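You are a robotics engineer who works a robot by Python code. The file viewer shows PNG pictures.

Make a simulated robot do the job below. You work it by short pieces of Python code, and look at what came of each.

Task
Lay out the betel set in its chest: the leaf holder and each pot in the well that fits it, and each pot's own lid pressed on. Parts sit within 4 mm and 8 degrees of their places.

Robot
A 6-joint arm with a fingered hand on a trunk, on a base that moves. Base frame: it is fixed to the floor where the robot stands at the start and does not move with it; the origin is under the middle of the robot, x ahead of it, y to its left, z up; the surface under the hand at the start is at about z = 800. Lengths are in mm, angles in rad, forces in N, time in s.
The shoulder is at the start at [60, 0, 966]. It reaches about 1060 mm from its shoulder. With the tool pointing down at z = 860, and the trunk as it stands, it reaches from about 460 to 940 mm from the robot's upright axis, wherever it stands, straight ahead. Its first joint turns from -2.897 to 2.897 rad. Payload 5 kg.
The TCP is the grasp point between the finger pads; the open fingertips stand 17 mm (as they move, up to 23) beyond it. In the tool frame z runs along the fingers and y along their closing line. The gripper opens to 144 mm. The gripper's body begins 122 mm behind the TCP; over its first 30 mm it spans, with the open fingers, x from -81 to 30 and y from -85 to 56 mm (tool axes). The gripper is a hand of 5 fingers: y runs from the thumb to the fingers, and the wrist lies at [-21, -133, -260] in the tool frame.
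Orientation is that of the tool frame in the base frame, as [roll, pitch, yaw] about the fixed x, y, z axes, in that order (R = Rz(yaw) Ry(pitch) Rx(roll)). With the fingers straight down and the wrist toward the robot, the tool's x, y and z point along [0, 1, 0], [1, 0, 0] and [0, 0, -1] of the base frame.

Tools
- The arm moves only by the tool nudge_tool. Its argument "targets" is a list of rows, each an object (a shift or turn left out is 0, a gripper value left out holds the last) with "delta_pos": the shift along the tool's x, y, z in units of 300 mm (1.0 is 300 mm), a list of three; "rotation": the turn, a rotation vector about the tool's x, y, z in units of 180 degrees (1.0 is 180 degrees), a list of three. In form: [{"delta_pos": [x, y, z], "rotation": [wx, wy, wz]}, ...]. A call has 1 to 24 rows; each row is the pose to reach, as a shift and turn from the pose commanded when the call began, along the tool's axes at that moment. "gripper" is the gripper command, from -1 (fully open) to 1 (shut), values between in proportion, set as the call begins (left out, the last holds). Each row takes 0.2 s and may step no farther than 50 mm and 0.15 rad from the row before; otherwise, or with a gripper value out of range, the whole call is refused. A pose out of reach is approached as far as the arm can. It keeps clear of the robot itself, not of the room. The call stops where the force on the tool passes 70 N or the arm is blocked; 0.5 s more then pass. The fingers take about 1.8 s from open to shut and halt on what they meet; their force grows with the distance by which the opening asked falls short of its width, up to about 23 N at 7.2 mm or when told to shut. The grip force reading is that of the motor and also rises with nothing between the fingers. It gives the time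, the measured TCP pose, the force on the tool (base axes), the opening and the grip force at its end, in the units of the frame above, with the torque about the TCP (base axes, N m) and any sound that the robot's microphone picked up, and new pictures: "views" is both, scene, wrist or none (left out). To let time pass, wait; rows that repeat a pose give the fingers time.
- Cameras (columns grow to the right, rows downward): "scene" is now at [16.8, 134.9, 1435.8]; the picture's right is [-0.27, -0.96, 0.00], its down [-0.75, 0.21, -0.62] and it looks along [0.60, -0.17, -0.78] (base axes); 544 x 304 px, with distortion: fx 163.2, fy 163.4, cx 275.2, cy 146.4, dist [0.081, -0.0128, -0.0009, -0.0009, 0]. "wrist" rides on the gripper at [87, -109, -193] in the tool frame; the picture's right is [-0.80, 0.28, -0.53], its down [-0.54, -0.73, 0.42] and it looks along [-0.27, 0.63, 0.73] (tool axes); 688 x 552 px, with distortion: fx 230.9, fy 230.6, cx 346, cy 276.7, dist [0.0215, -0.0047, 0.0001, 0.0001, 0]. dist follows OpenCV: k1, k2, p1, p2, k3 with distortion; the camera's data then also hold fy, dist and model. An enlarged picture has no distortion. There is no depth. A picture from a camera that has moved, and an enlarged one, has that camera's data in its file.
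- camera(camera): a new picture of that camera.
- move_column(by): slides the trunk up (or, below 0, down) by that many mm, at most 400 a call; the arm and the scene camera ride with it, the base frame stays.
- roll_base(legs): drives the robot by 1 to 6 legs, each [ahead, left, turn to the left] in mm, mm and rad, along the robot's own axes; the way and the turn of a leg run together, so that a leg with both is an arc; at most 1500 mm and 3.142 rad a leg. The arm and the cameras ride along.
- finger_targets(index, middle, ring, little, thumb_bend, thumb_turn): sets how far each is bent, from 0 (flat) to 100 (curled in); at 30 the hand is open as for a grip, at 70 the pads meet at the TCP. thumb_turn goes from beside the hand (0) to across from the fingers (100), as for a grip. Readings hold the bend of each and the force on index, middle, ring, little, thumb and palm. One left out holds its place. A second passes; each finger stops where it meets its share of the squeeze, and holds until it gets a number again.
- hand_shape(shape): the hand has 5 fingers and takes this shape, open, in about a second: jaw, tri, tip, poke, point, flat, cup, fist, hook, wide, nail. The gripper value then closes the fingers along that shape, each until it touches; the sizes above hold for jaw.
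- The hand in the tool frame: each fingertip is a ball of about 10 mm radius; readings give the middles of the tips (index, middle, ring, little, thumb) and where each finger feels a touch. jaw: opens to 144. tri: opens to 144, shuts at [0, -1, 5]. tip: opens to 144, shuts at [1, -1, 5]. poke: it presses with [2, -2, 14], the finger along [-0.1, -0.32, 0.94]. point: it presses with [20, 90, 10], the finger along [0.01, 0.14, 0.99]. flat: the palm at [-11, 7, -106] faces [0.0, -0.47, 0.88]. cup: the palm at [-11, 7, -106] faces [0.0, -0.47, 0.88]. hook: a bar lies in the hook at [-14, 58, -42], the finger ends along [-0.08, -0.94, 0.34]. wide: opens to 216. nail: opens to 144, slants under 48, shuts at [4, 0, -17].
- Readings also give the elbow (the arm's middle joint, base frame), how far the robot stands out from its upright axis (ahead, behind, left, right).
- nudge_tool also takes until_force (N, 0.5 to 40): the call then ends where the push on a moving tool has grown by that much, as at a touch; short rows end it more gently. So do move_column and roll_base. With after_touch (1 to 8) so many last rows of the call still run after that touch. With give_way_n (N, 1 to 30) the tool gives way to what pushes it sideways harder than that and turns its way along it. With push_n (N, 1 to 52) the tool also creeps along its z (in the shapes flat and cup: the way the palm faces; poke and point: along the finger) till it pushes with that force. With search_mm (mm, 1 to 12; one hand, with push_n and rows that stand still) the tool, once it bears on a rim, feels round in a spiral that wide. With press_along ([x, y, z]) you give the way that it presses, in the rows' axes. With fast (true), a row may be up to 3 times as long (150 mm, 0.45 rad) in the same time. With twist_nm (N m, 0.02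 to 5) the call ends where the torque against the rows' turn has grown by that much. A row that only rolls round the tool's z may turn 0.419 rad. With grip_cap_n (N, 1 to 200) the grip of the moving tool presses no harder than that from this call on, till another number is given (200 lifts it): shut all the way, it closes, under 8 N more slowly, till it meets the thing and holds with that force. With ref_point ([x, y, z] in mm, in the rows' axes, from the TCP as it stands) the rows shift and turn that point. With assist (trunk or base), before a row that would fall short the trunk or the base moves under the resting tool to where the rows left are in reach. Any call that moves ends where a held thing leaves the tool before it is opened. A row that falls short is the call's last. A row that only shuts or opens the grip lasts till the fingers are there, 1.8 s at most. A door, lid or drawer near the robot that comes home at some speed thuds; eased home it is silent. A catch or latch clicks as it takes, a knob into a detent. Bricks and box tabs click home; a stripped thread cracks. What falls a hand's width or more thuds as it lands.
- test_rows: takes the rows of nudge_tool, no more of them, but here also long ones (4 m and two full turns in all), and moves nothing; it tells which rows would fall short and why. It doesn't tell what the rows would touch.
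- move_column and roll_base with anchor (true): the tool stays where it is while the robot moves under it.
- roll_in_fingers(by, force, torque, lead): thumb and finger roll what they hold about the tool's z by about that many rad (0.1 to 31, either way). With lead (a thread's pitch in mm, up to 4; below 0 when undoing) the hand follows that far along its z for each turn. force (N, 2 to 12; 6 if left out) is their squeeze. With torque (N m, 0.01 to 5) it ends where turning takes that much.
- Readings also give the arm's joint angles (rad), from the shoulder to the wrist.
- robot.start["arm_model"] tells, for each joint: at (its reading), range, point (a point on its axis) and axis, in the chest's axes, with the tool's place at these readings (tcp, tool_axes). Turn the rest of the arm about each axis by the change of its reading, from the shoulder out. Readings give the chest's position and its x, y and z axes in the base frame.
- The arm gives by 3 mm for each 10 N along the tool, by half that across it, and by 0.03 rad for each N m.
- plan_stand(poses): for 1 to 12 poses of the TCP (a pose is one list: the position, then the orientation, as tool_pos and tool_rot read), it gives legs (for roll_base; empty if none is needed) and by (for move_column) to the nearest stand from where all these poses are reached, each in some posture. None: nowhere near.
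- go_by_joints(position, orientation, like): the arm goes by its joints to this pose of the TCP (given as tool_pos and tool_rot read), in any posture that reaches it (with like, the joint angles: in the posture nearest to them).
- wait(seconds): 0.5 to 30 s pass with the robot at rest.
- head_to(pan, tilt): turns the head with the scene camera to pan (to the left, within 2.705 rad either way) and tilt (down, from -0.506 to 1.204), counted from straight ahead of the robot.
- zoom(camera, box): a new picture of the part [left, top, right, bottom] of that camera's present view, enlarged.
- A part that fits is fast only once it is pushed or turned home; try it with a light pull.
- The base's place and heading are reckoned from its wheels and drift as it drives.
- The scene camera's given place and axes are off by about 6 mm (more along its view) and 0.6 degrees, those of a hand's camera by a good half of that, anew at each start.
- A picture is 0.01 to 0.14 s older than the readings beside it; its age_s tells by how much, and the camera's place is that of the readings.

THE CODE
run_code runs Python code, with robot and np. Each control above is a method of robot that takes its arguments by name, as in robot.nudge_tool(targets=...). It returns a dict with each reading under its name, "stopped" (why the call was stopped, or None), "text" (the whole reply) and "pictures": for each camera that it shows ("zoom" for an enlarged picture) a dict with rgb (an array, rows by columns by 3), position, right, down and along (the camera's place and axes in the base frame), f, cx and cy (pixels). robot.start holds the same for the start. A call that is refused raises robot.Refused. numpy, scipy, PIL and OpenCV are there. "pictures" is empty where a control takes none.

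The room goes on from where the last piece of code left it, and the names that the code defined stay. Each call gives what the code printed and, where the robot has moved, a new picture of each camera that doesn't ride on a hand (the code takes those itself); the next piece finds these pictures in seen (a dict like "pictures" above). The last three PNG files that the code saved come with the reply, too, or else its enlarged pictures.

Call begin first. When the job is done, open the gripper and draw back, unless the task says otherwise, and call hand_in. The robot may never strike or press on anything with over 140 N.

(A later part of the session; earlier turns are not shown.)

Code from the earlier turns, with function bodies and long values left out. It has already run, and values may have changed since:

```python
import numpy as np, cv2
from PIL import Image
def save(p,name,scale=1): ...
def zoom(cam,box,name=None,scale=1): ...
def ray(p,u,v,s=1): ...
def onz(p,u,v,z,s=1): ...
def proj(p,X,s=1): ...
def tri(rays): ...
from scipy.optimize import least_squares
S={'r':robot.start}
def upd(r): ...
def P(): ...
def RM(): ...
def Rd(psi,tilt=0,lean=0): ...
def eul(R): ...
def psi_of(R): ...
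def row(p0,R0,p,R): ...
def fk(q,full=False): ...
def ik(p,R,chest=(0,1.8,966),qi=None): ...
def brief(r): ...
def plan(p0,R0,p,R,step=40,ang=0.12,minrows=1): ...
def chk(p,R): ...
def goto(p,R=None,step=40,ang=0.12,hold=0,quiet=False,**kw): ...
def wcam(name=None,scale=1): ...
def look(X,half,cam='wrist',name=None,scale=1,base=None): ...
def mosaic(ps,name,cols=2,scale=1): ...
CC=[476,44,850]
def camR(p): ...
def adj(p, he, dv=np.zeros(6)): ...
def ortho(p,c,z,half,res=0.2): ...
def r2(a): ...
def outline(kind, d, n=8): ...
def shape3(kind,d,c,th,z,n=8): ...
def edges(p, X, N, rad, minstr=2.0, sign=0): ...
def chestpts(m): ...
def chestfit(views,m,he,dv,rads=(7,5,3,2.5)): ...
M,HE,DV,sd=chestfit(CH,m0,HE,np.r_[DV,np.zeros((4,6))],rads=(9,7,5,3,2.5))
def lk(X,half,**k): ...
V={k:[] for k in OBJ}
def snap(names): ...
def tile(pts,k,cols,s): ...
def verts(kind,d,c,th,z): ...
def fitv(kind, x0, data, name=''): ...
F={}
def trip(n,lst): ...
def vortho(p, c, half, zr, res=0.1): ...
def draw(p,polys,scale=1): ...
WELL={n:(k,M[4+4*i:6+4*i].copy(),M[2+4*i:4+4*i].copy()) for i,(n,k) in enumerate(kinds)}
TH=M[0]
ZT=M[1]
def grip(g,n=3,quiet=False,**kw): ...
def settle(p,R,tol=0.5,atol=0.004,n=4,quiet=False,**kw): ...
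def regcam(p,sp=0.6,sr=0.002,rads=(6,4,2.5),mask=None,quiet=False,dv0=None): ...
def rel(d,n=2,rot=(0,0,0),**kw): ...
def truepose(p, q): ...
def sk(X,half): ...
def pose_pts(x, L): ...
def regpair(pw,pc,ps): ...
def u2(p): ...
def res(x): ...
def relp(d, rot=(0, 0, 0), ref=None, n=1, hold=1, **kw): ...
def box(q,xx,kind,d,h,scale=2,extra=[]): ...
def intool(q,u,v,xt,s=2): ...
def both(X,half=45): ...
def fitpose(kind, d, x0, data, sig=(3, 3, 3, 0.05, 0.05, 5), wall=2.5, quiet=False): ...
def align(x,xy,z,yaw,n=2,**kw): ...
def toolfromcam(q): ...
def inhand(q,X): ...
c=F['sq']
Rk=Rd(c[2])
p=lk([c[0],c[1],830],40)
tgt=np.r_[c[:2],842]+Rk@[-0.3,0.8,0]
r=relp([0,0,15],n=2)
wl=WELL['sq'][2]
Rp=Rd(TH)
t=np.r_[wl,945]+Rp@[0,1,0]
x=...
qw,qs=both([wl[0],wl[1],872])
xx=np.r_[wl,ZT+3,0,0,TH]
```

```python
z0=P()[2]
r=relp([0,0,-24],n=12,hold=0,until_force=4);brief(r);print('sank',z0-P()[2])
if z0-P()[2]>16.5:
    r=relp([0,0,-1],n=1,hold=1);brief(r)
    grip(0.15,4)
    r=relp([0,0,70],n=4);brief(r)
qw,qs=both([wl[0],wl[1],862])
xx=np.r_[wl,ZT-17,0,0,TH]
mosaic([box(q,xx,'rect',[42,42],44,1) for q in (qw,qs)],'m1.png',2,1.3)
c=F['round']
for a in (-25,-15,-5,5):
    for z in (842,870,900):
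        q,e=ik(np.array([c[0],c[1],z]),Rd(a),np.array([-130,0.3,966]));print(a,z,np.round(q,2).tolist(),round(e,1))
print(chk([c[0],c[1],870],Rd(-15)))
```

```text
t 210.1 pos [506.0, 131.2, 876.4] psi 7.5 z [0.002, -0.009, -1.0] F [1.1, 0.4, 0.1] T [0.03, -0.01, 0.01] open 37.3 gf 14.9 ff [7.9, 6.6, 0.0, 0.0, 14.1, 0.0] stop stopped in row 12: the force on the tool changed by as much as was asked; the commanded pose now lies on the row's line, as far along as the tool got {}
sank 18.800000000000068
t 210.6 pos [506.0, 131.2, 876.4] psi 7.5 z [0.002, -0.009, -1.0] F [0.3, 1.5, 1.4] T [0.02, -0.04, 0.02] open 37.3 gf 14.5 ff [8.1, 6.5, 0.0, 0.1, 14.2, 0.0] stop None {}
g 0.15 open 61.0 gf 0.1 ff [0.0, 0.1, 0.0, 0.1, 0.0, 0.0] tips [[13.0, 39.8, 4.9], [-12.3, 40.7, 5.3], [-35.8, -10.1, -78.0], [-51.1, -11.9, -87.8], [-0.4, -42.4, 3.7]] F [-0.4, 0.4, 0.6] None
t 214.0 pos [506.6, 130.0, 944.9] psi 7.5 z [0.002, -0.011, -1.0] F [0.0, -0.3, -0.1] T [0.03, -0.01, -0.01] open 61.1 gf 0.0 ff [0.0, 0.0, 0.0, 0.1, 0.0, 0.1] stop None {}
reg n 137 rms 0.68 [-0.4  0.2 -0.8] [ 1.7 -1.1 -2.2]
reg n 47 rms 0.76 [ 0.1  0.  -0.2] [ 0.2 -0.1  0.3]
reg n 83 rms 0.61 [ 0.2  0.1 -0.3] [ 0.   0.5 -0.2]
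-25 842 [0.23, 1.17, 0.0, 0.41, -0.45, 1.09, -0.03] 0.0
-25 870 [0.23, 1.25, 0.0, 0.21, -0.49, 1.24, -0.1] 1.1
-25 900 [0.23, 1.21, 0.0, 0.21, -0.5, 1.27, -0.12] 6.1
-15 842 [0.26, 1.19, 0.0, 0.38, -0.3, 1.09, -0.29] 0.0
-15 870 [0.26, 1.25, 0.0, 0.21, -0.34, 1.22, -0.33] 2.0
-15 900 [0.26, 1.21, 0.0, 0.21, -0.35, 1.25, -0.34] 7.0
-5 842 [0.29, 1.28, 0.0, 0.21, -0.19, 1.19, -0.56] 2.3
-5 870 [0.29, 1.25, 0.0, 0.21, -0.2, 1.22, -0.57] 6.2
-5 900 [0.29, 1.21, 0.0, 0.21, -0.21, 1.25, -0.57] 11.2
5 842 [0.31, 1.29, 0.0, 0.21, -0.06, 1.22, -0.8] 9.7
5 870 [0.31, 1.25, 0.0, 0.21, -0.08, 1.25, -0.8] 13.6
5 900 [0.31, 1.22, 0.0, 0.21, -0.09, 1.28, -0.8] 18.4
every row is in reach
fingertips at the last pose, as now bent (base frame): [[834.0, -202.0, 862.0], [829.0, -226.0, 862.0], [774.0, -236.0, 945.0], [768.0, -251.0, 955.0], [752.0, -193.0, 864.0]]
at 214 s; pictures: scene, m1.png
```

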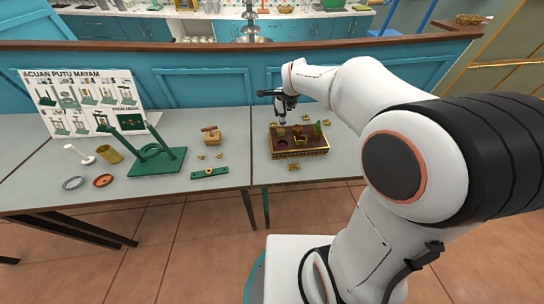

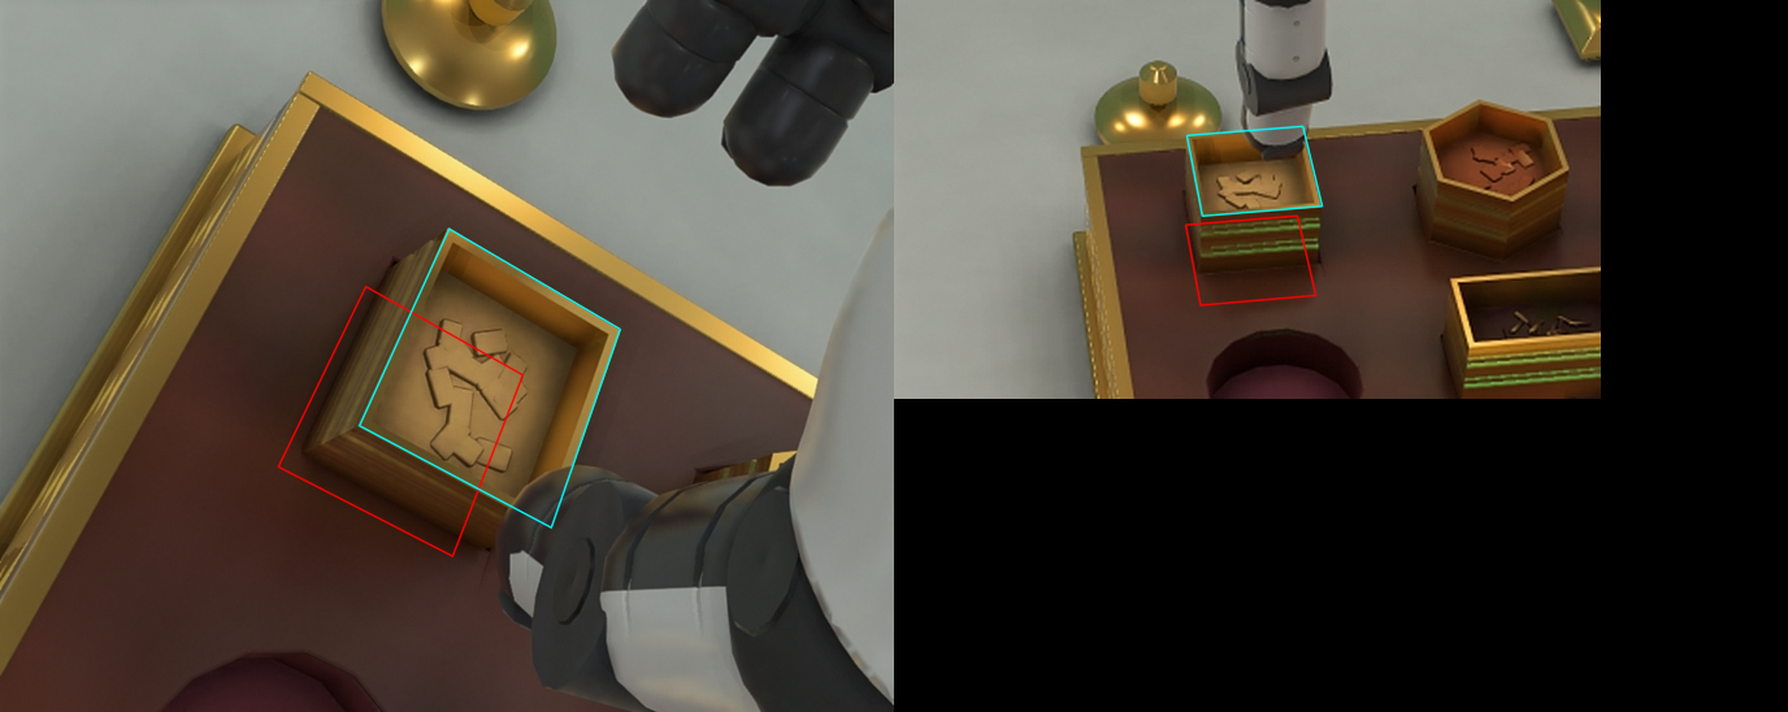

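```python
for p,a in (([c[0],c[1],842],-22),([c[0],c[1],900],-22),([429,120,875],60),([429,120,950],60),([600,100,960],10),([326,70,830],45),([326,70,830],-45)):
    q,e=ik(np.array(p),Rd(a),np.array([-130,0.3,1096]));print(p,a,np.round(q,2).tolist(),round(e,1))
goto([640,60,950],Rd(0),quiet=True)
r=upd(robot.move_column(by=130));brief(r);print(r['chest position'])
Rk=Rd(-22)
goto([720,-120,950],Rk,quiet=True,gripper=-0.02)
print(chk([c[0],c[1],895],Rk))
goto([c[0],c[1],895],Rk,step=25,hold=1)
p=lk([c[0],c[1],830],40);V['round'].append(p)
Image.fromarray(box(p,np.r_[c[:2],802,0,0,0],'round',[50],44)).save('m1.png')
wcam('m2.png',1.2);print(S['r']['joint angles'])
```

```text
[np.float64(792.1289919728177), np.float64(-206.17864318571594), 842] -22 [0.24, 1.23, 0.0, 0.62, -0.34, 0.76, 0.04] 0.0
[np.float64(792.1289919728177), np.float64(-206.17864318571594), 900] -22 [0.24, 1.17, 0.0, 0.58, -0.36, 0.87, -0.01] 0.0
[429, 120, 875] 60 [0.01, 0.33, 0.0, 2.09, 0.85, 0.76, -2.1] 0.0
[429, 120, 950] 60 [0.01, 0.19, 0.0, 2.05, 0.64, 0.88, -1.91] 0.0
[600, 100, 960] 10 [-0.1, 0.41, 0.0, 1.72, 0.01, 0.43, -0.28] 0.0
[326, 70, 830] 45 [0.12, 0.17, 0.0, 2.5, 1.36, 0.57, -2.44] 0.0
[326, 70, 830] -45 [-0.48, 0.18, 0.0, 2.49, -1.43, 0.76, 2.15] 0.0
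t 217.3 pos [640.3, 61.0, 1077.6] psi 0.6 z [-0.002, 0.004, -1.0] F [-0.1, 0.0, 0.8] T [-0.02, 0.0, 0.02] open 61.1 gf 0.0 ff [0.2, 0.0, 0.1, 0.0, 0.0, 0.0] stop None {}
[-128.4, -0.6, 1095.7]
every row is in reach
fingertips at the last pose, as now bent (base frame): [[840.0, -209.0, 891.0], [831.0, -233.0, 891.0], [769.0, -233.0, 974.0], [761.0, -247.0, 984.0], [748.0, -186.0, 892.0]]
t 221.3 pos [792.1, -203.0, 897.2] psi -21.9 z [0.005, 0.003, -1.0] F [0.4, -1.3, -0.2] T [-0.06, -0.01, 0.02] open 70.6 gf 0.0 ff [0.1, 0.1, 0.1, 0.1, 0.1, 0.0] stop None {}
[0.23, 1.145, 0.0, 0.637, -0.349, 0.833, 0.003]
at 221 s; pictures: scene, m1.png, m2.png
```

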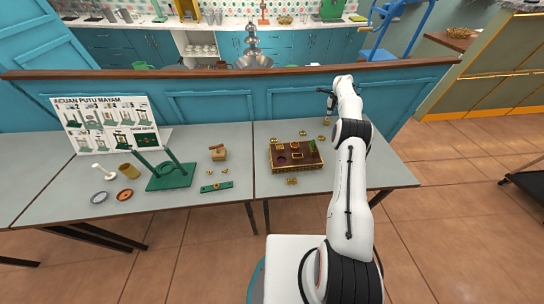

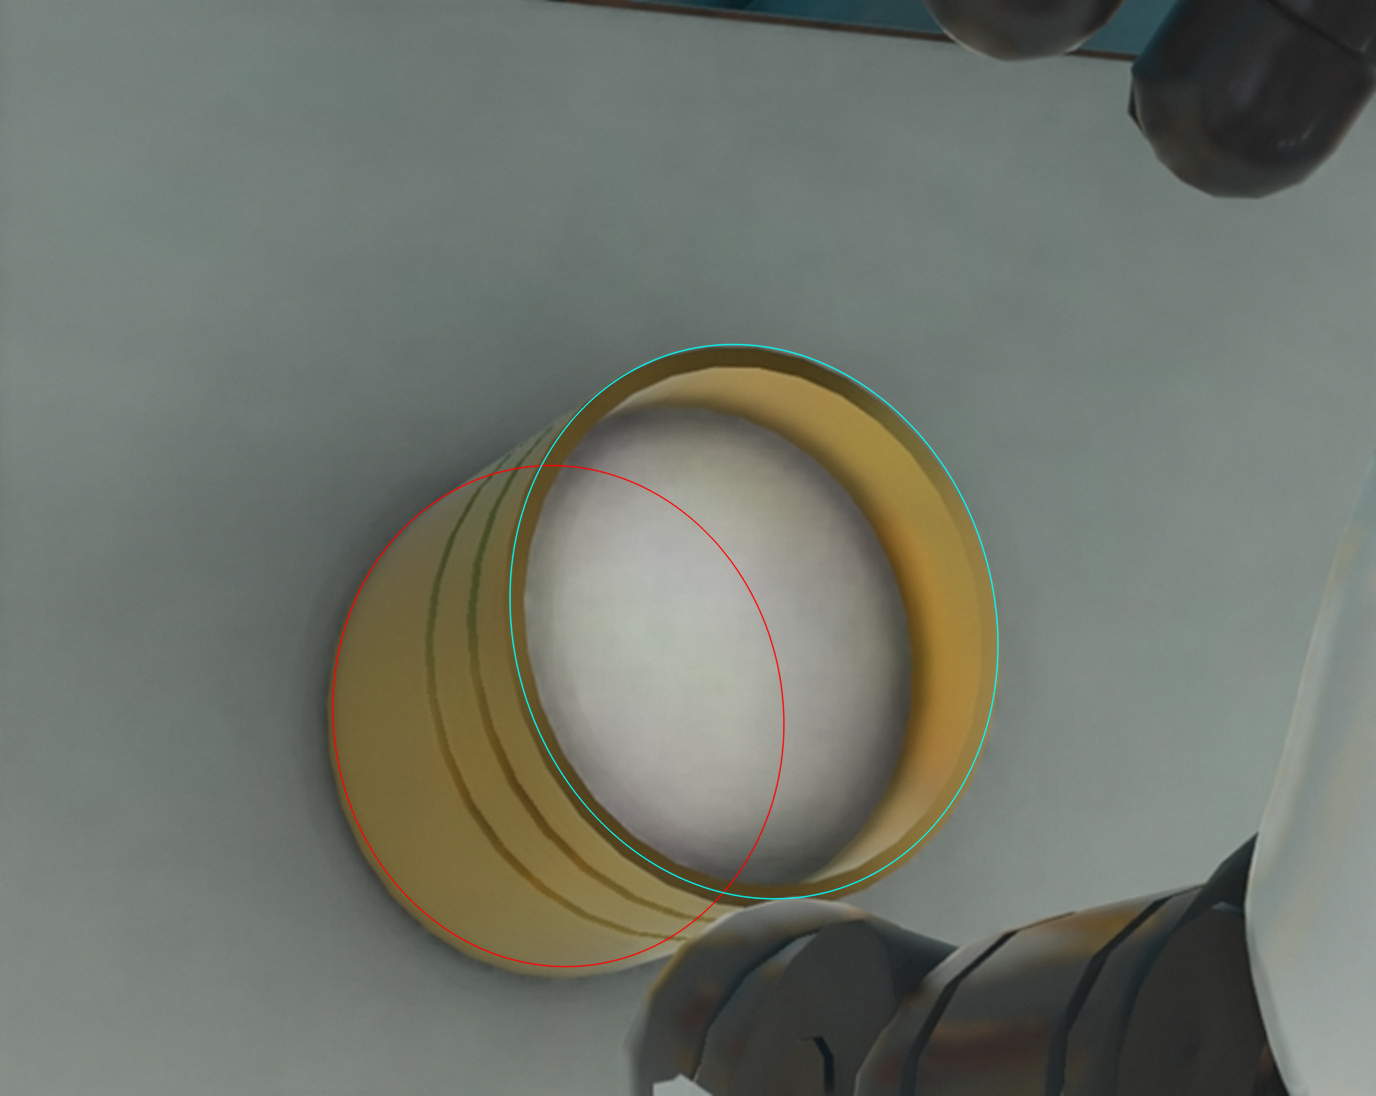

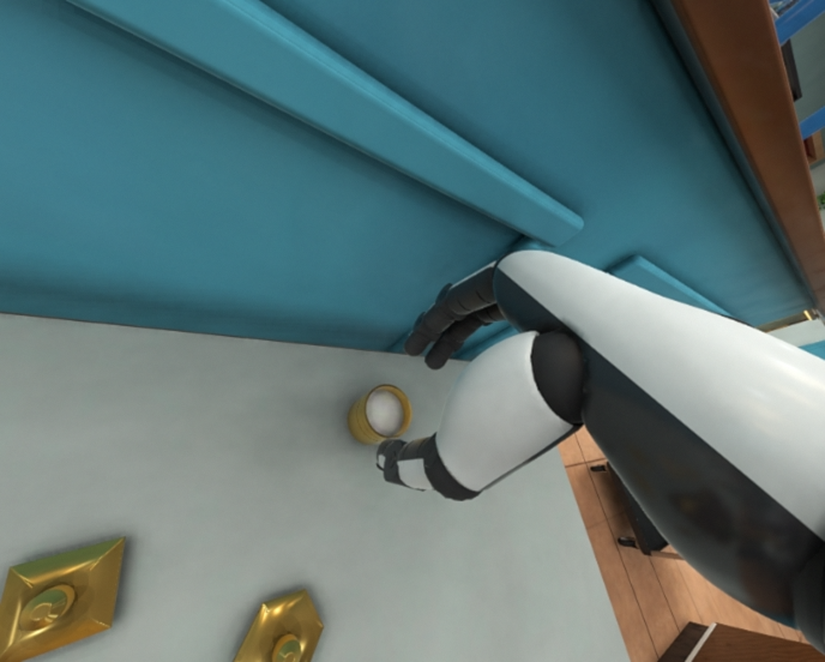

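```python
tgt=np.r_[c[:2],842]+Rk@[0,-0.8,0]
r=goto(tgt,Rk,step=10,until_force=4)
p0=lk([c[0],c[1],830],40);print('in tool',inhand(p0,np.r_[c[:2],837]))
r=grip(1,6,grip_cap_n=15);print(r['touch'])
r=relp([0,0,15],n=2);brief(r);print(r['touch'])
p2=lk([c[0],c[1],845],40)
mosaic([box(p0,np.r_[c[:2],802,0,0,c[2]],'round',[50],44,1),box(p2,np.r_[c[:2],817,0,0,c[2]],'round',[50],44,1)],'m1.png',2,1.3)
```

```text
t 223.9 pos [791.6, -207.9, 841.5] psi -21.9 z [0.001, -0.006, -1.0] F [0.3, 0.7, 0.3] T [-0.02, 0.0, 0.02] open 70.6 gf 0.0 ff [0.0, 0.0, 0.0, 0.0, 0.1, 0.0] stop None {}
in tool [ 0.1 -0.2  2.8]
g 1 open 42.5 gf 15.3 ff [6.9, 7.0, 0.0, 0.0, 13.9, 0.0] tips [[13.1, 29.9, 6.2], [-12.2, 29.7, 4.9], [-35.2, -6.4, -91.8], [-52.1, -8.1, -99.8], [0.7, -32.7, 4.2]] F [-0.6, -0.1, 0.0] None
[[9.4, 22.7, 4.9], [-8.7, 24.9, 4.9], None, None, [-0.9, -24.5, 3.4]]
t 227.3 pos [790.4, -208.7, 856.5] psi -21.9 z [0.002, -0.006, -1.0] F [-0.5, -0.2, -1.5] T [0.0, 0.0, -0.02] open 42.5 gf 15.0 ff [6.8, 7.0, 0.0, 0.0, 13.7, 0.0] stop None {}
[[10.5, 22.1, 5.1], [-8.6, 23.4, 5.7], None, None, [-0.6, -25.2, 4.3]]
at 227 s; pictures: scene, m1.png
```

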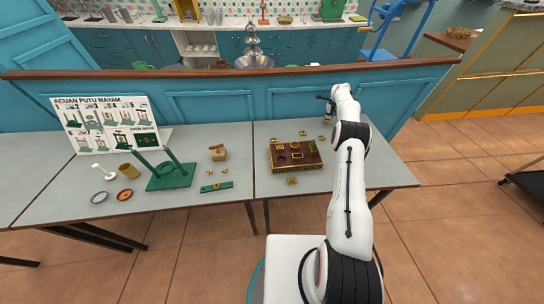

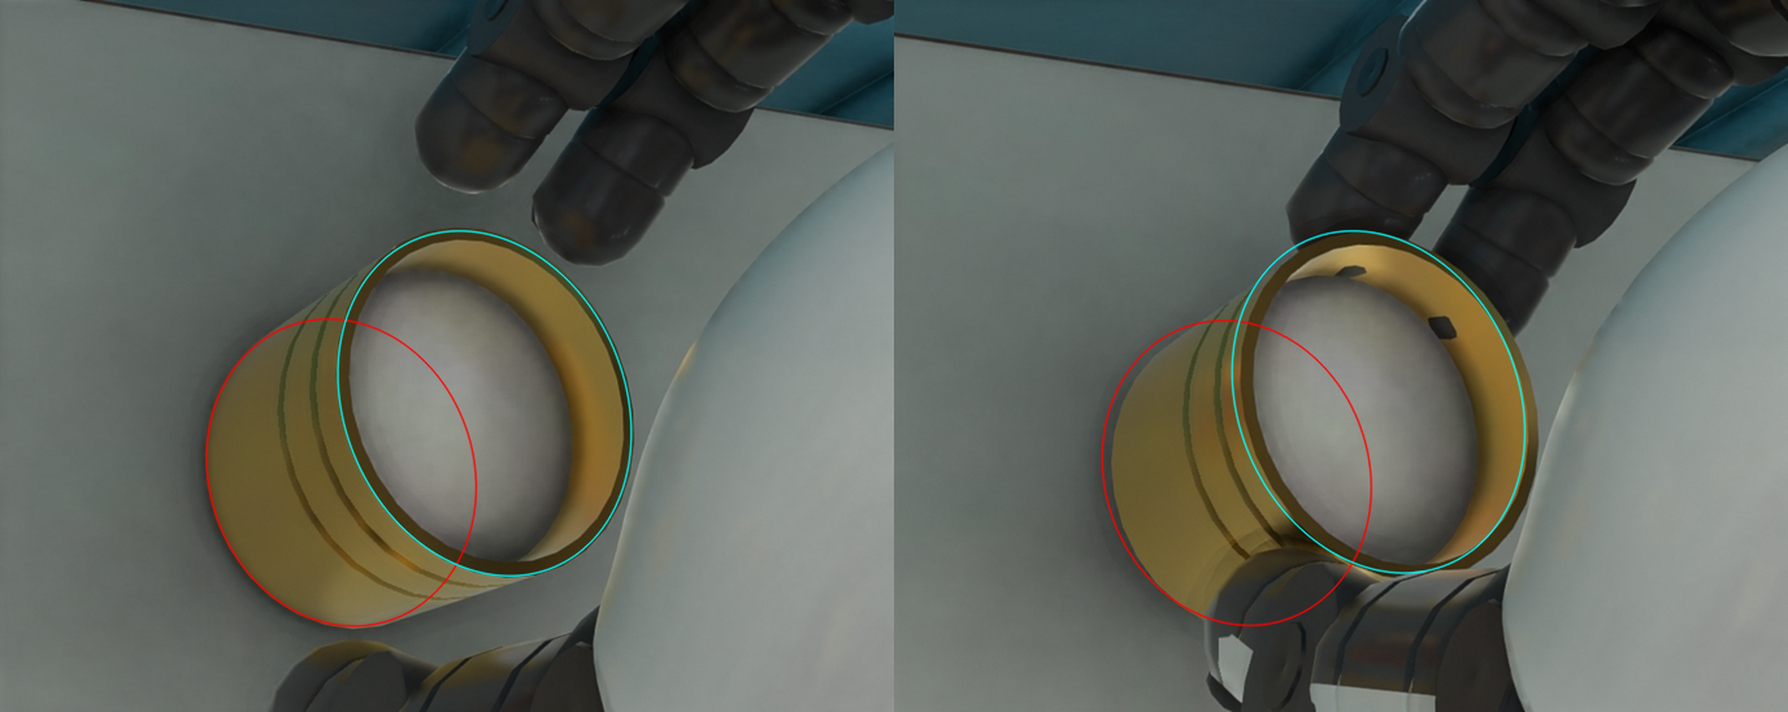

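```python
goto([788,-205,905],Rk,step=20,quiet=True)
goto([680,-40,970],Rd(-5),step=25,quiet=True)
goto([620,120,1100],Rd(15),step=25,quiet=True)
r=upd(robot.move_column(by=-130));brief(r);print(r['chest position'])
wl=WELL['round'][2];Rp=Rd(60)
t=np.r_[wl,965]+Rp@[0,0,0]
goto(t,Rp,step=25,ang=0.09,quiet=True)
t[2]=901;goto(t,Rp,step=10,until_force=4)
qw,qs=both([wl[0],wl[1],880])
xx=np.r_[wl,861,0,0,TH]
Image.fromarray(box(qw,xx,'round',[50],44)).save('m1.png');Image.fromarray(box(qs,xx,'round',[50],44)).save('m2.png')
```

```text
t 235.3 pos [621.2, 119.8, 970.9] psi 14.8 z [0.007, -0.005, -1.0] F [-0.2, 0.1, -1.5] T [0.02, -0.01, 0.01] open 41.5 gf 14.9 ff [6.6, 6.7, 0.1, 0.1, 13.4, 0.0] stop None {}
[-128.7, -0.4, 965.8]
t 240.5 pos [428.2, 121.6, 901.3] psi 60.0 z [-0.009, 0.004, -1.0] F [-0.7, 0.3, -2.4] T [-0.02, 0.01, -0.01] open 42.9 gf 15.1 ff [8.0, 7.5, 0.0, 0.0, 14.7, 0.1] stop None {}
reg n 90 rms 0.75 [ 0.2  0.4 -1.1] [ 0.4  2.5 -0.8]
reg n 30 rms 0.68 [ 0.   0.1 -0. ] [ 0.1 -0.1  0.2]
reg n 99 rms 0.67 [ 0.7 -0.  -0.9] [-0.1  0.5  0.2]
at 241 s; pictures: scene, m1.png, m2.png
```

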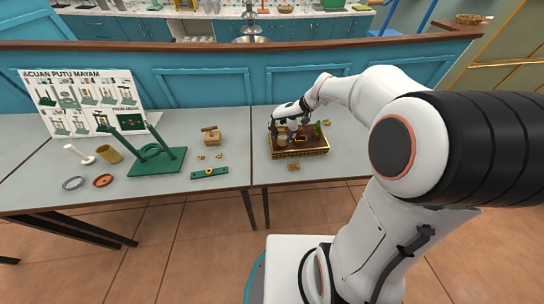

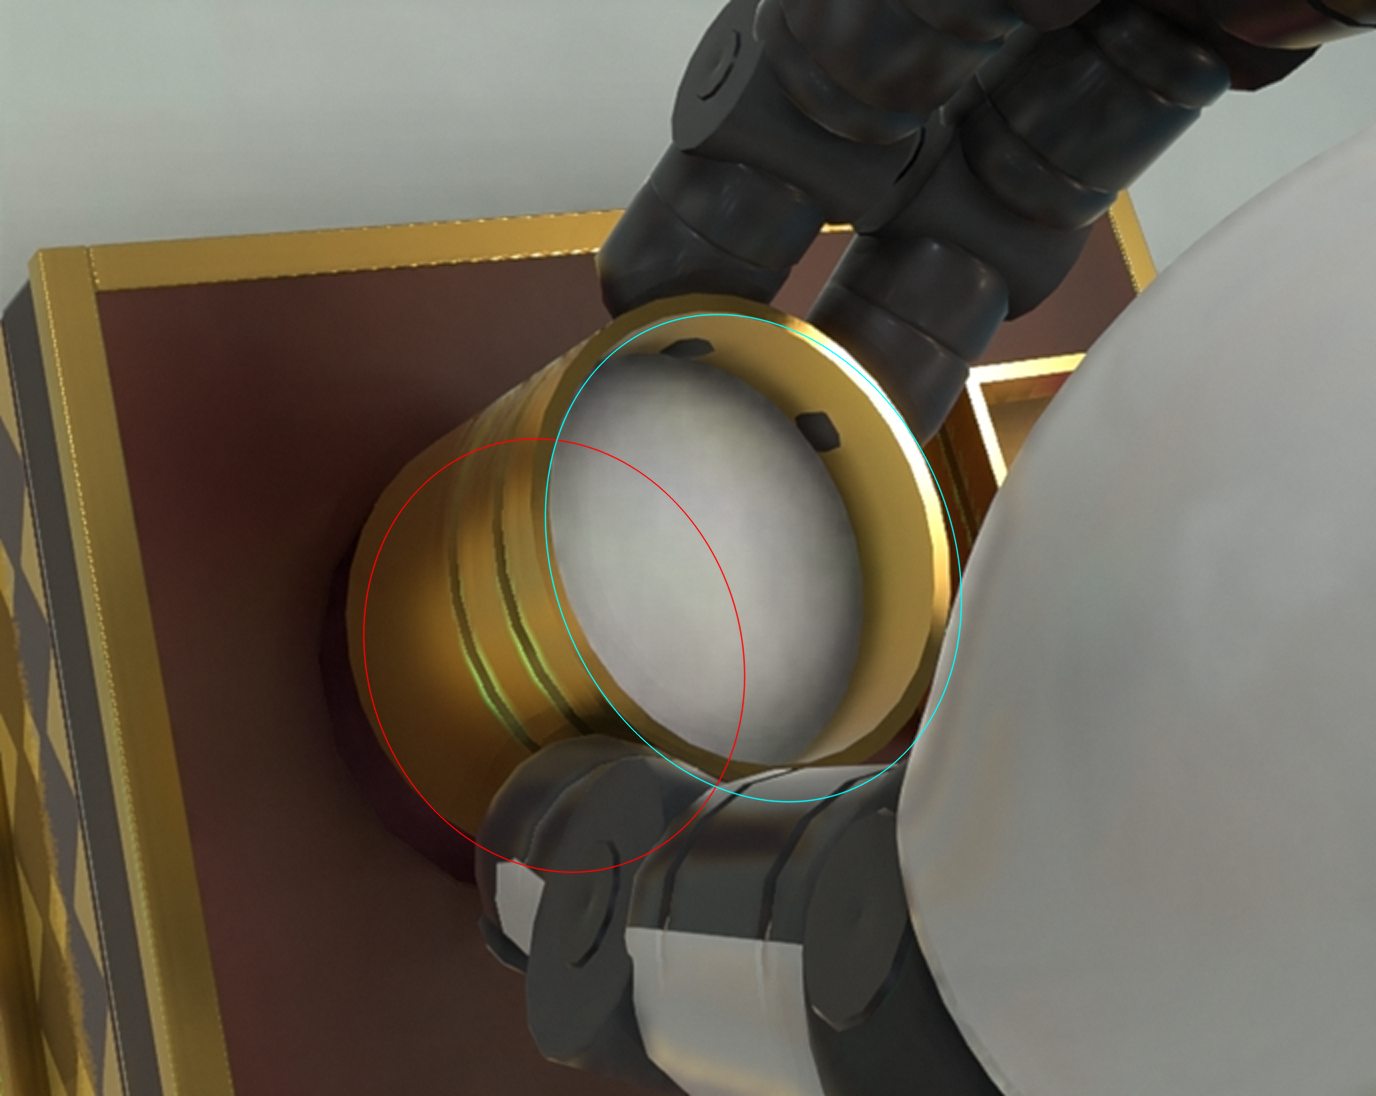

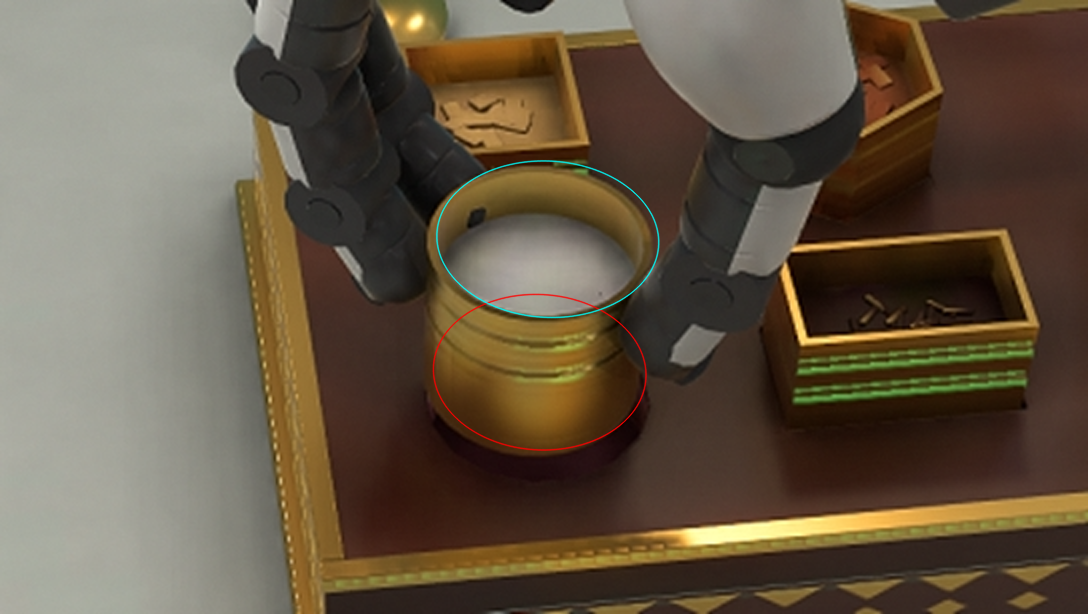

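```python
x=fitpose('round',[50],xx,[(qw,[(44,0,'e',(700,293)),(44,0,'e',(950,590)),(44,0,'e',(860,360)),(44,2.3,'e',(715,313)),(44,2.3,'e',(933,590)),(44,2.3,'e',(549,520)),(44,2.3,'e',(770,763)),(0,0,'e',(347,625)),(0,0,'e',(398,470)),(0,0,'e',(410,785))]),
 (qs,[(44,0,'e',(427,240)),(44,0,'e',(535,163)),(44,0,'e',(651,240)),(44,0,'e',(545,321)),(0,0,'e',(535,456)),(0,0,'e',(427,385))])])
align(x,wl,ZT+3,None)
qw,qs=both([wl[0],wl[1],872])
xx=np.r_[wl,ZT+3,0,0,TH]
Image.fromarray(box(qw,xx,'round',[50],44)).save('m1.png');Image.fromarray(box(qs,xx,'round',[50],44)).save('m2.png')
```

```text
pose [425.9 122.5 863.1] tilt [ 0.9 -0.1] yaw 6.7 sd [0.19, 0.17, 0.27] [0.3 0.2] 4.98 res [-0.3  0.8  1.7  0.3  1.4  0.2  1.6 -0.4  0.7  1.2  2.6 -0.7 -1.4  0.9  2.6 -0.5]
d [ 2.7 -2.1 -8.9] rot [-0.9  0.1  0. ]
t 241.2 pos [430.7, 120.3, 892.1] psi 60.0 z [-0.011, -0.003, -1.0] F [-1.2, -0.3, -0.3] T [-0.06, -0.03, 0.01] open 40.7 gf 14.8 ff [7.2, 6.8, 0.0, 0.0, 13.3, 0.0] stop None {}
reg n 84 rms 0.75 [-0.4  0.9 -0.8] [ 2.2  1.5 -0.2]
reg n 26 rms 0.68 [ 0.  0. -0.] [-0.   0.1  0.3]
reg n 98 rms 0.63 [ 0.3 -0.  -0.2] [ 0.3  0.5 -0.6]
at 241 s; pictures: scene, m1.png, m2.png
```

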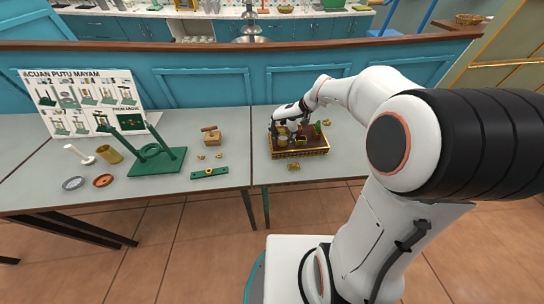

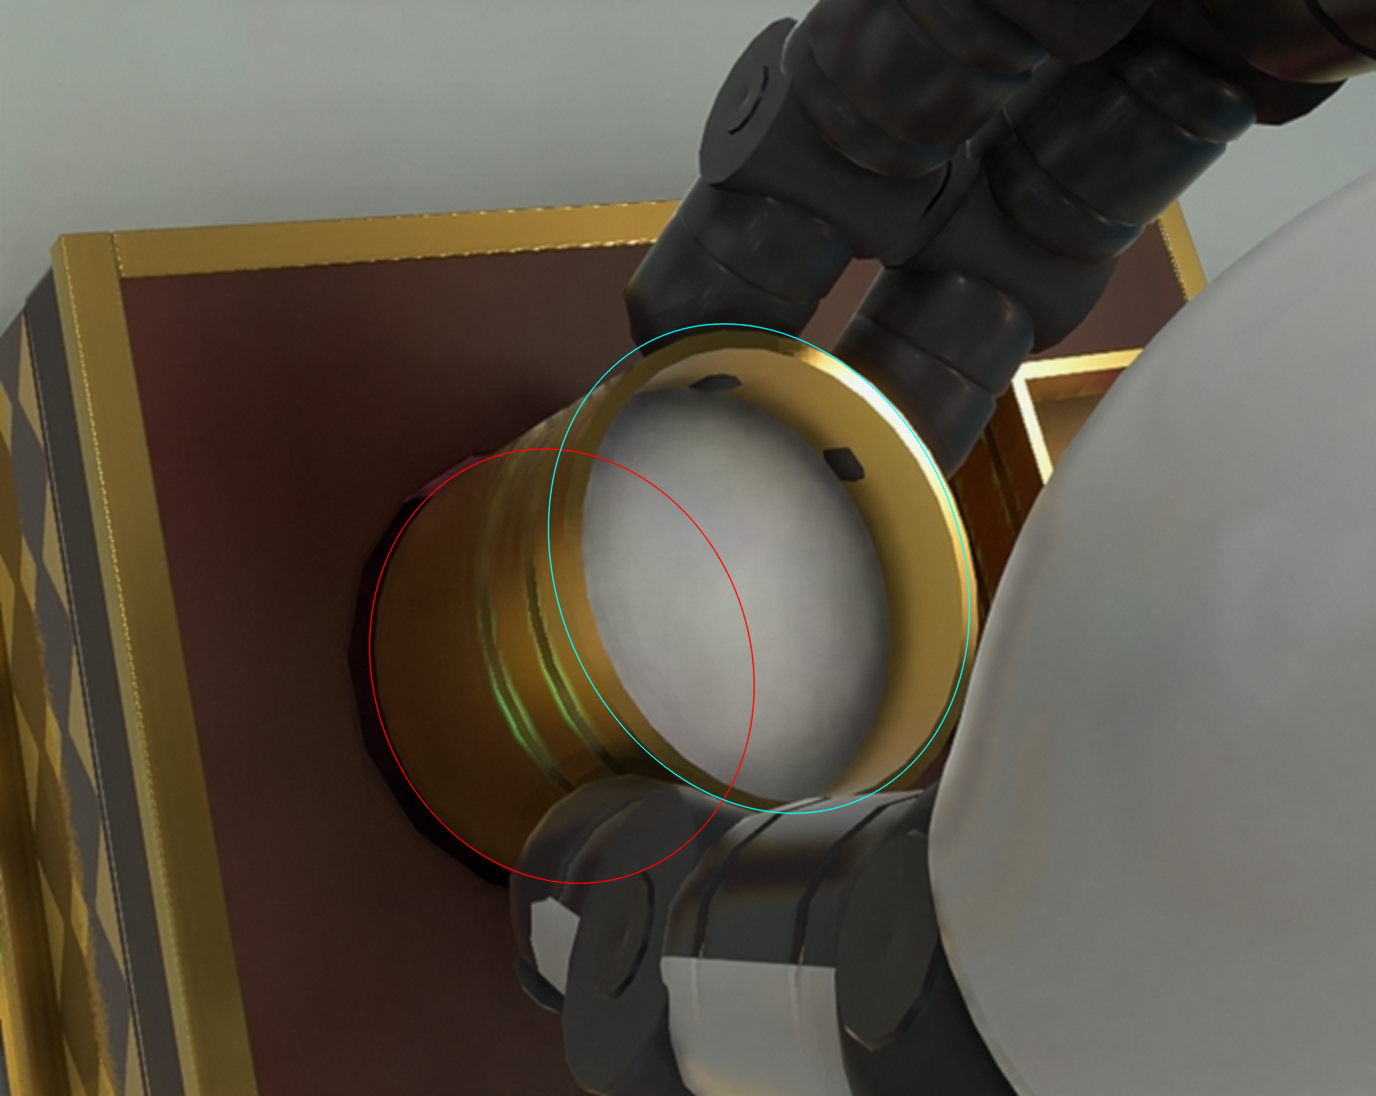

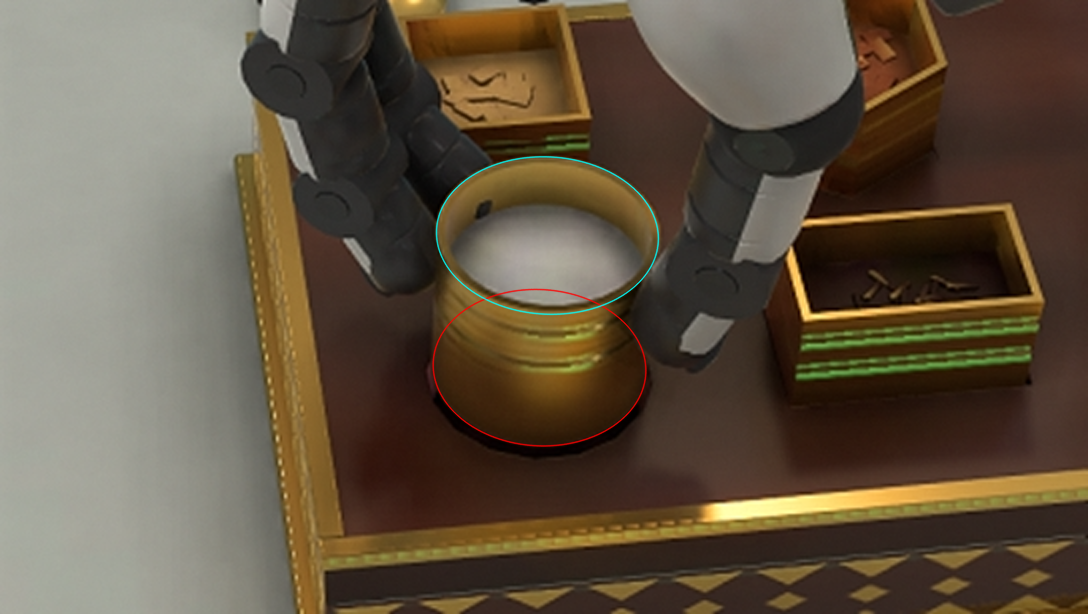

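```python
relp(RM()@[0.6,0.2,0])
z0=P()[2]
r=relp([0,0,-24],n=12,hold=0,until_force=4);brief(r);print('sank',z0-P()[2])
if z0-P()[2]>16.5:
    r=relp([0,0,-1],n=1,hold=1);brief(r)
    grip(0.12,4)
    r=relp([0,0,75],n=5);brief(r)
qw,qs=both([wl[0],wl[1],862])
xx=np.r_[wl,ZT-17,0,0,TH]
mosaic([box(q,xx,'round',[50],44,1) for q in (qw,qs)],'m1.png',2,1.3)
```

```text
t 244.4 pos [431.2, 119.9, 875.3] psi 59.9 z [-0.009, -0.005, -1.0] F [-2.2, -0.3, -0.2] T [-0.03, 0.03, -0.03] open 42.3 gf 15.4 ff [7.3, 6.9, 0.1, 0.0, 14.6, 0.0] stop stopped in row 11: the force on the tool changed by as much as was asked; the commanded pose now lies on the row's line, as far along as the tool got {}
sank 16.40000000000009
reg n 84 rms 0.78 [-0.2  0.7 -2.2] [ 2.2  2.2 -0.4]
reg n 32 rms 0.82 [-0.  -0.   0.1] [-0.2 -0.1 -0. ]
reg n 82 rms 0.70 [ 1.6 -0.2 -0.6] [-0.8  1.7  1.5]
at 244 s; pictures: scene, m1.png
```

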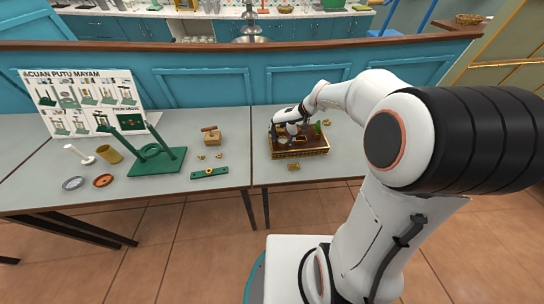

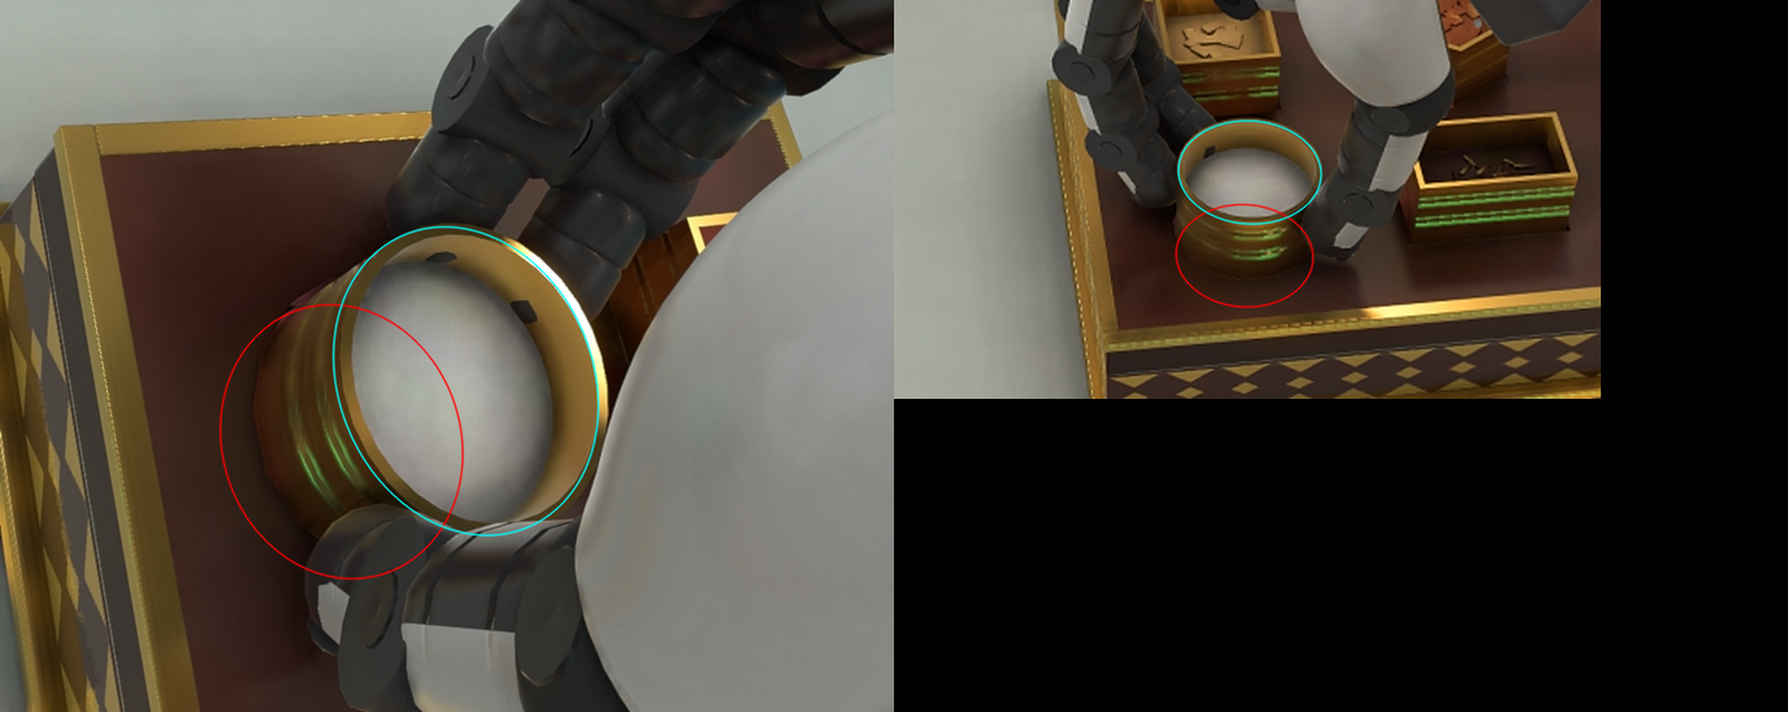

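```python
r=relp([-0.7,0,-1.3],n=1,hold=2);brief(r)
grip(0.12,4)
r=relp([0,0,100],n=5);brief(r)
goto([440,-20,1010],Rd(0),quiet=True,hold=1)
pc=lk(CC,[100,150,1]);qc,dv=regcam(pc,1,0.004)
POT={'sq':('rect',[42,42],TH),'rect':('rect',[56,32],TH+90),'hex':('hex',[47],TH),'round':('round',[50],0)}
pz=lk([470,80,870],[70,80,10]);qz=adj(pz,np.zeros(6),dv);qz,_=regcam(qz,0.3,0.001,rads=(4,2.5))
Image.fromarray(draw(qz,[(verts(k,d,WELL[n][2],th,878.3),(0,255,255)) for n,(k,d,th) in POT.items()],2)).save('m1.png')
PV=[qz]
```

```text
t 245.1 pos [430.9, 119.7, 875.0] psi 59.9 z [-0.008, -0.003, -1.0] F [-0.3, 0.0, 0.9] T [0.06, -0.03, -0.01] open 42.3 gf 15.6 ff [7.5, 7.4, 0.0, 0.0, 14.3, 0.0] stop None {}
g 0.12 open 63.4 gf 0.1 ff [0.0, 0.0, 0.0, 0.1, 0.1, 0.0] tips [[12.0, 40.9, 5.4], [-12.0, 41.5, 4.6], [-34.3, -10.5, -78.5], [-52.3, -11.9, -88.2], [0.7, -43.2, 4.2]] F [-0.2, -0.2, 0.0] None
t 248.8 pos [429.3, 120.8, 972.7] psi 60.1 z [-0.01, -0.013, -1.0] F [0.2, -1.3, -0.1] T [-0.02, 0.01, 0.01] open 63.4 gf 0.1 ff [0.0, 0.0, 0.1, 0.1, 0.0, 0.0] stop None {}
reg n 138 rms 0.77 [-0.4  0.1  0.8] [0.9 1.1 0.9]
reg n 111 rms 0.78 [ 0.   0.  -0.1] [ 0.3 -0.1 -0.4]
at 252 s; pictures: scene, m1.png
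```

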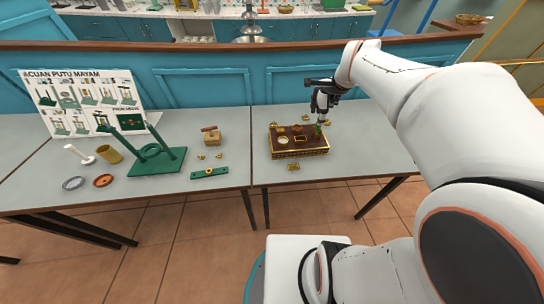

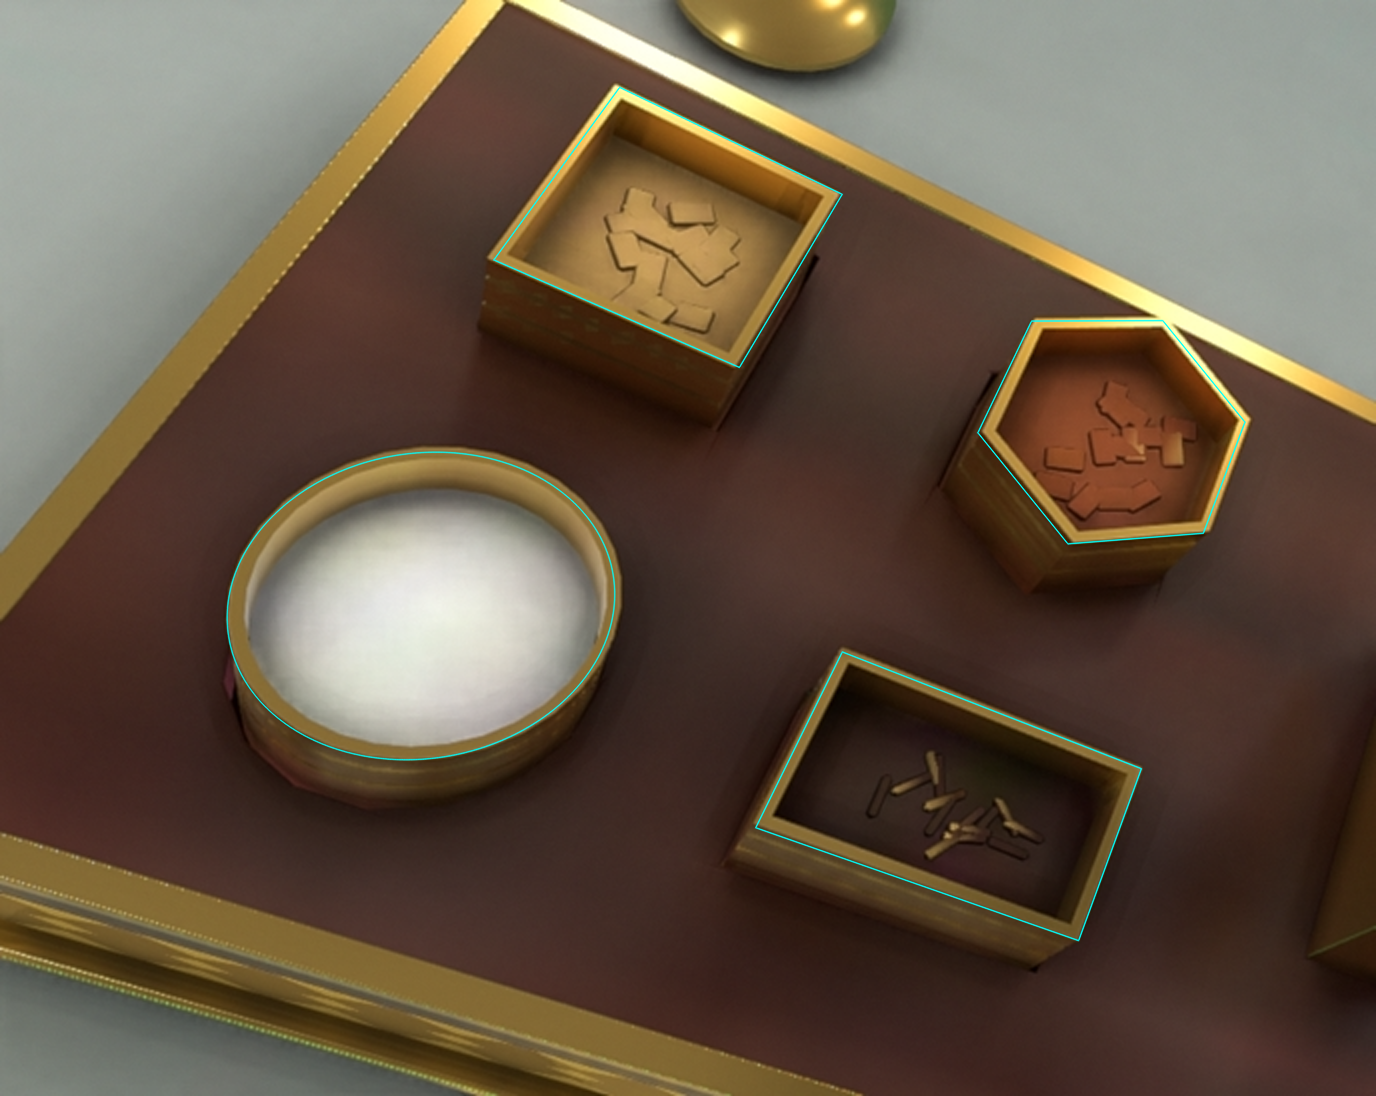

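```python
PVr=[pz];PVs=sk([470,70,870],[70,100,10])
for p,a in (([500,0,1000],70),([470,40,1010],-75),([380,20,990],-25)):
    goto(p,Rd(a),quiet=True,hold=1);PVr.append(lk([475,70,865],[85,105,10]))
views=PVr+[PVs]
names=list(POT)
def potpts(y,names=names,rim=True):
    Xs=[];Ns=[];ids=[]
    for i,n in enumerate(names):
        k,d,th=POT[n];w=y[4*i:4*i+4]
        for ins in (-y[-2],y[-1]):
            X,N=shape3(k,np.array(d)-2*ins,w[:2],w[2],w[3],6);Xs.append(X);Ns.append(N);ids+=[n]*len(X)
    if rim:
        X,N=shape3('rect',WELL['rim'][1],WELL['rim'][2],TH,ZT+M[-1],24);Xs.append(X);Ns.append(N);ids+=['rim']*len(X)
    return np.concatenate(Xs),np.concatenate(Ns),np.array(ids)
y=np.r_[np.concatenate([np.r_[WELL[n][2],POT[n][2],878.5] for n in names]),0,2.3]
dvs=np.array([regcam(v,1,0.003)[1] for v in views]);nv=len(views)
for rad in (3,2.5,2,2):
    X,N,_=potpts(y);E=[edges(adj(views[k],np.zeros(6),dvs[k]),X,N,rad,minstr=5) for k in range(nv)]
    def res(x):
        X,_,_=potpts(x[:18]);dv=x[18:].reshape(nv,6)
        r=np.concatenate([((proj(adj(views[k],np.zeros(6),dv[k]),X)-E[k][0])*E[k][1]).sum(1)[E[k][2]] for k in range(nv)])/0.6
        return np.r_[np.sign(r)*np.sqrt(np.log1p(r**2)),(dv[:,:3]/0.8).ravel(),(dv[:,3:]/0.002).ravel(),x[14]]
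    s=least_squares(res,np.r_[y,dvs.ravel()],x_scale='jac',max_nfev=15);y=s.x[:18];dvs=s.x[18:].reshape(nv,6)
    print(len(s.fun),np.sqrt(np.mean(s.fun**2)))
print(names);print(y[:16].reshape(4,4),y[16:]);print([WELL[n][2] for n in names])
YP=y.copy();PP={n:y[4*i:4*i+4].copy() for i,n in enumerate(names)}
mosaic([draw(adj(views[k],np.zeros(6),dvs[k]),[(verts(POT[n][0],POT[n][1],PP[n],PP[n][2],PP[n][3]),(0,255,255)) for n in names]) for k in (1,2,3,4)],'m1.png',2,1.2)
```

```text
reg n 110 rms 0.76 [-0.7  0.1  0.4] [ 1.6 -0.  -0.4]
reg n 119 rms 0.71 [-0.3  1.1 -0.9] [-0.3  0.7 -0.3]
reg n 118 rms 0.86 [ 0.3 -0.3 -1.5] [ 3.1  2.2 -1. ]
reg n 141 rms 0.81 [-0.7  0.  -0.1] [-1.3 -0.4 -1.1]
reg n 93 rms 0.82 [-0.6 -0.2  0. ] [-0.8  0.   1.7]
1159 0.5878582634294539
1345 0.49814682868590515
1343 0.4829537090732741
1343 0.48419581883701845
['sq', 'rect', 'hex', 'round']
[[505.5 131.1   7.2 879.3]
 [439.8  35.3  97.  879.5]
 [517.8  44.5   7.9 879.3]
 [428.7 120.1   0.  879.8]] [0.2 2. ]
[array([506.2, 130.6]), array([439.8,  34.9]), array([517.4,  45. ]), array([428.6, 120.5])]
at 262 s; pictures: scene, m1.png
```

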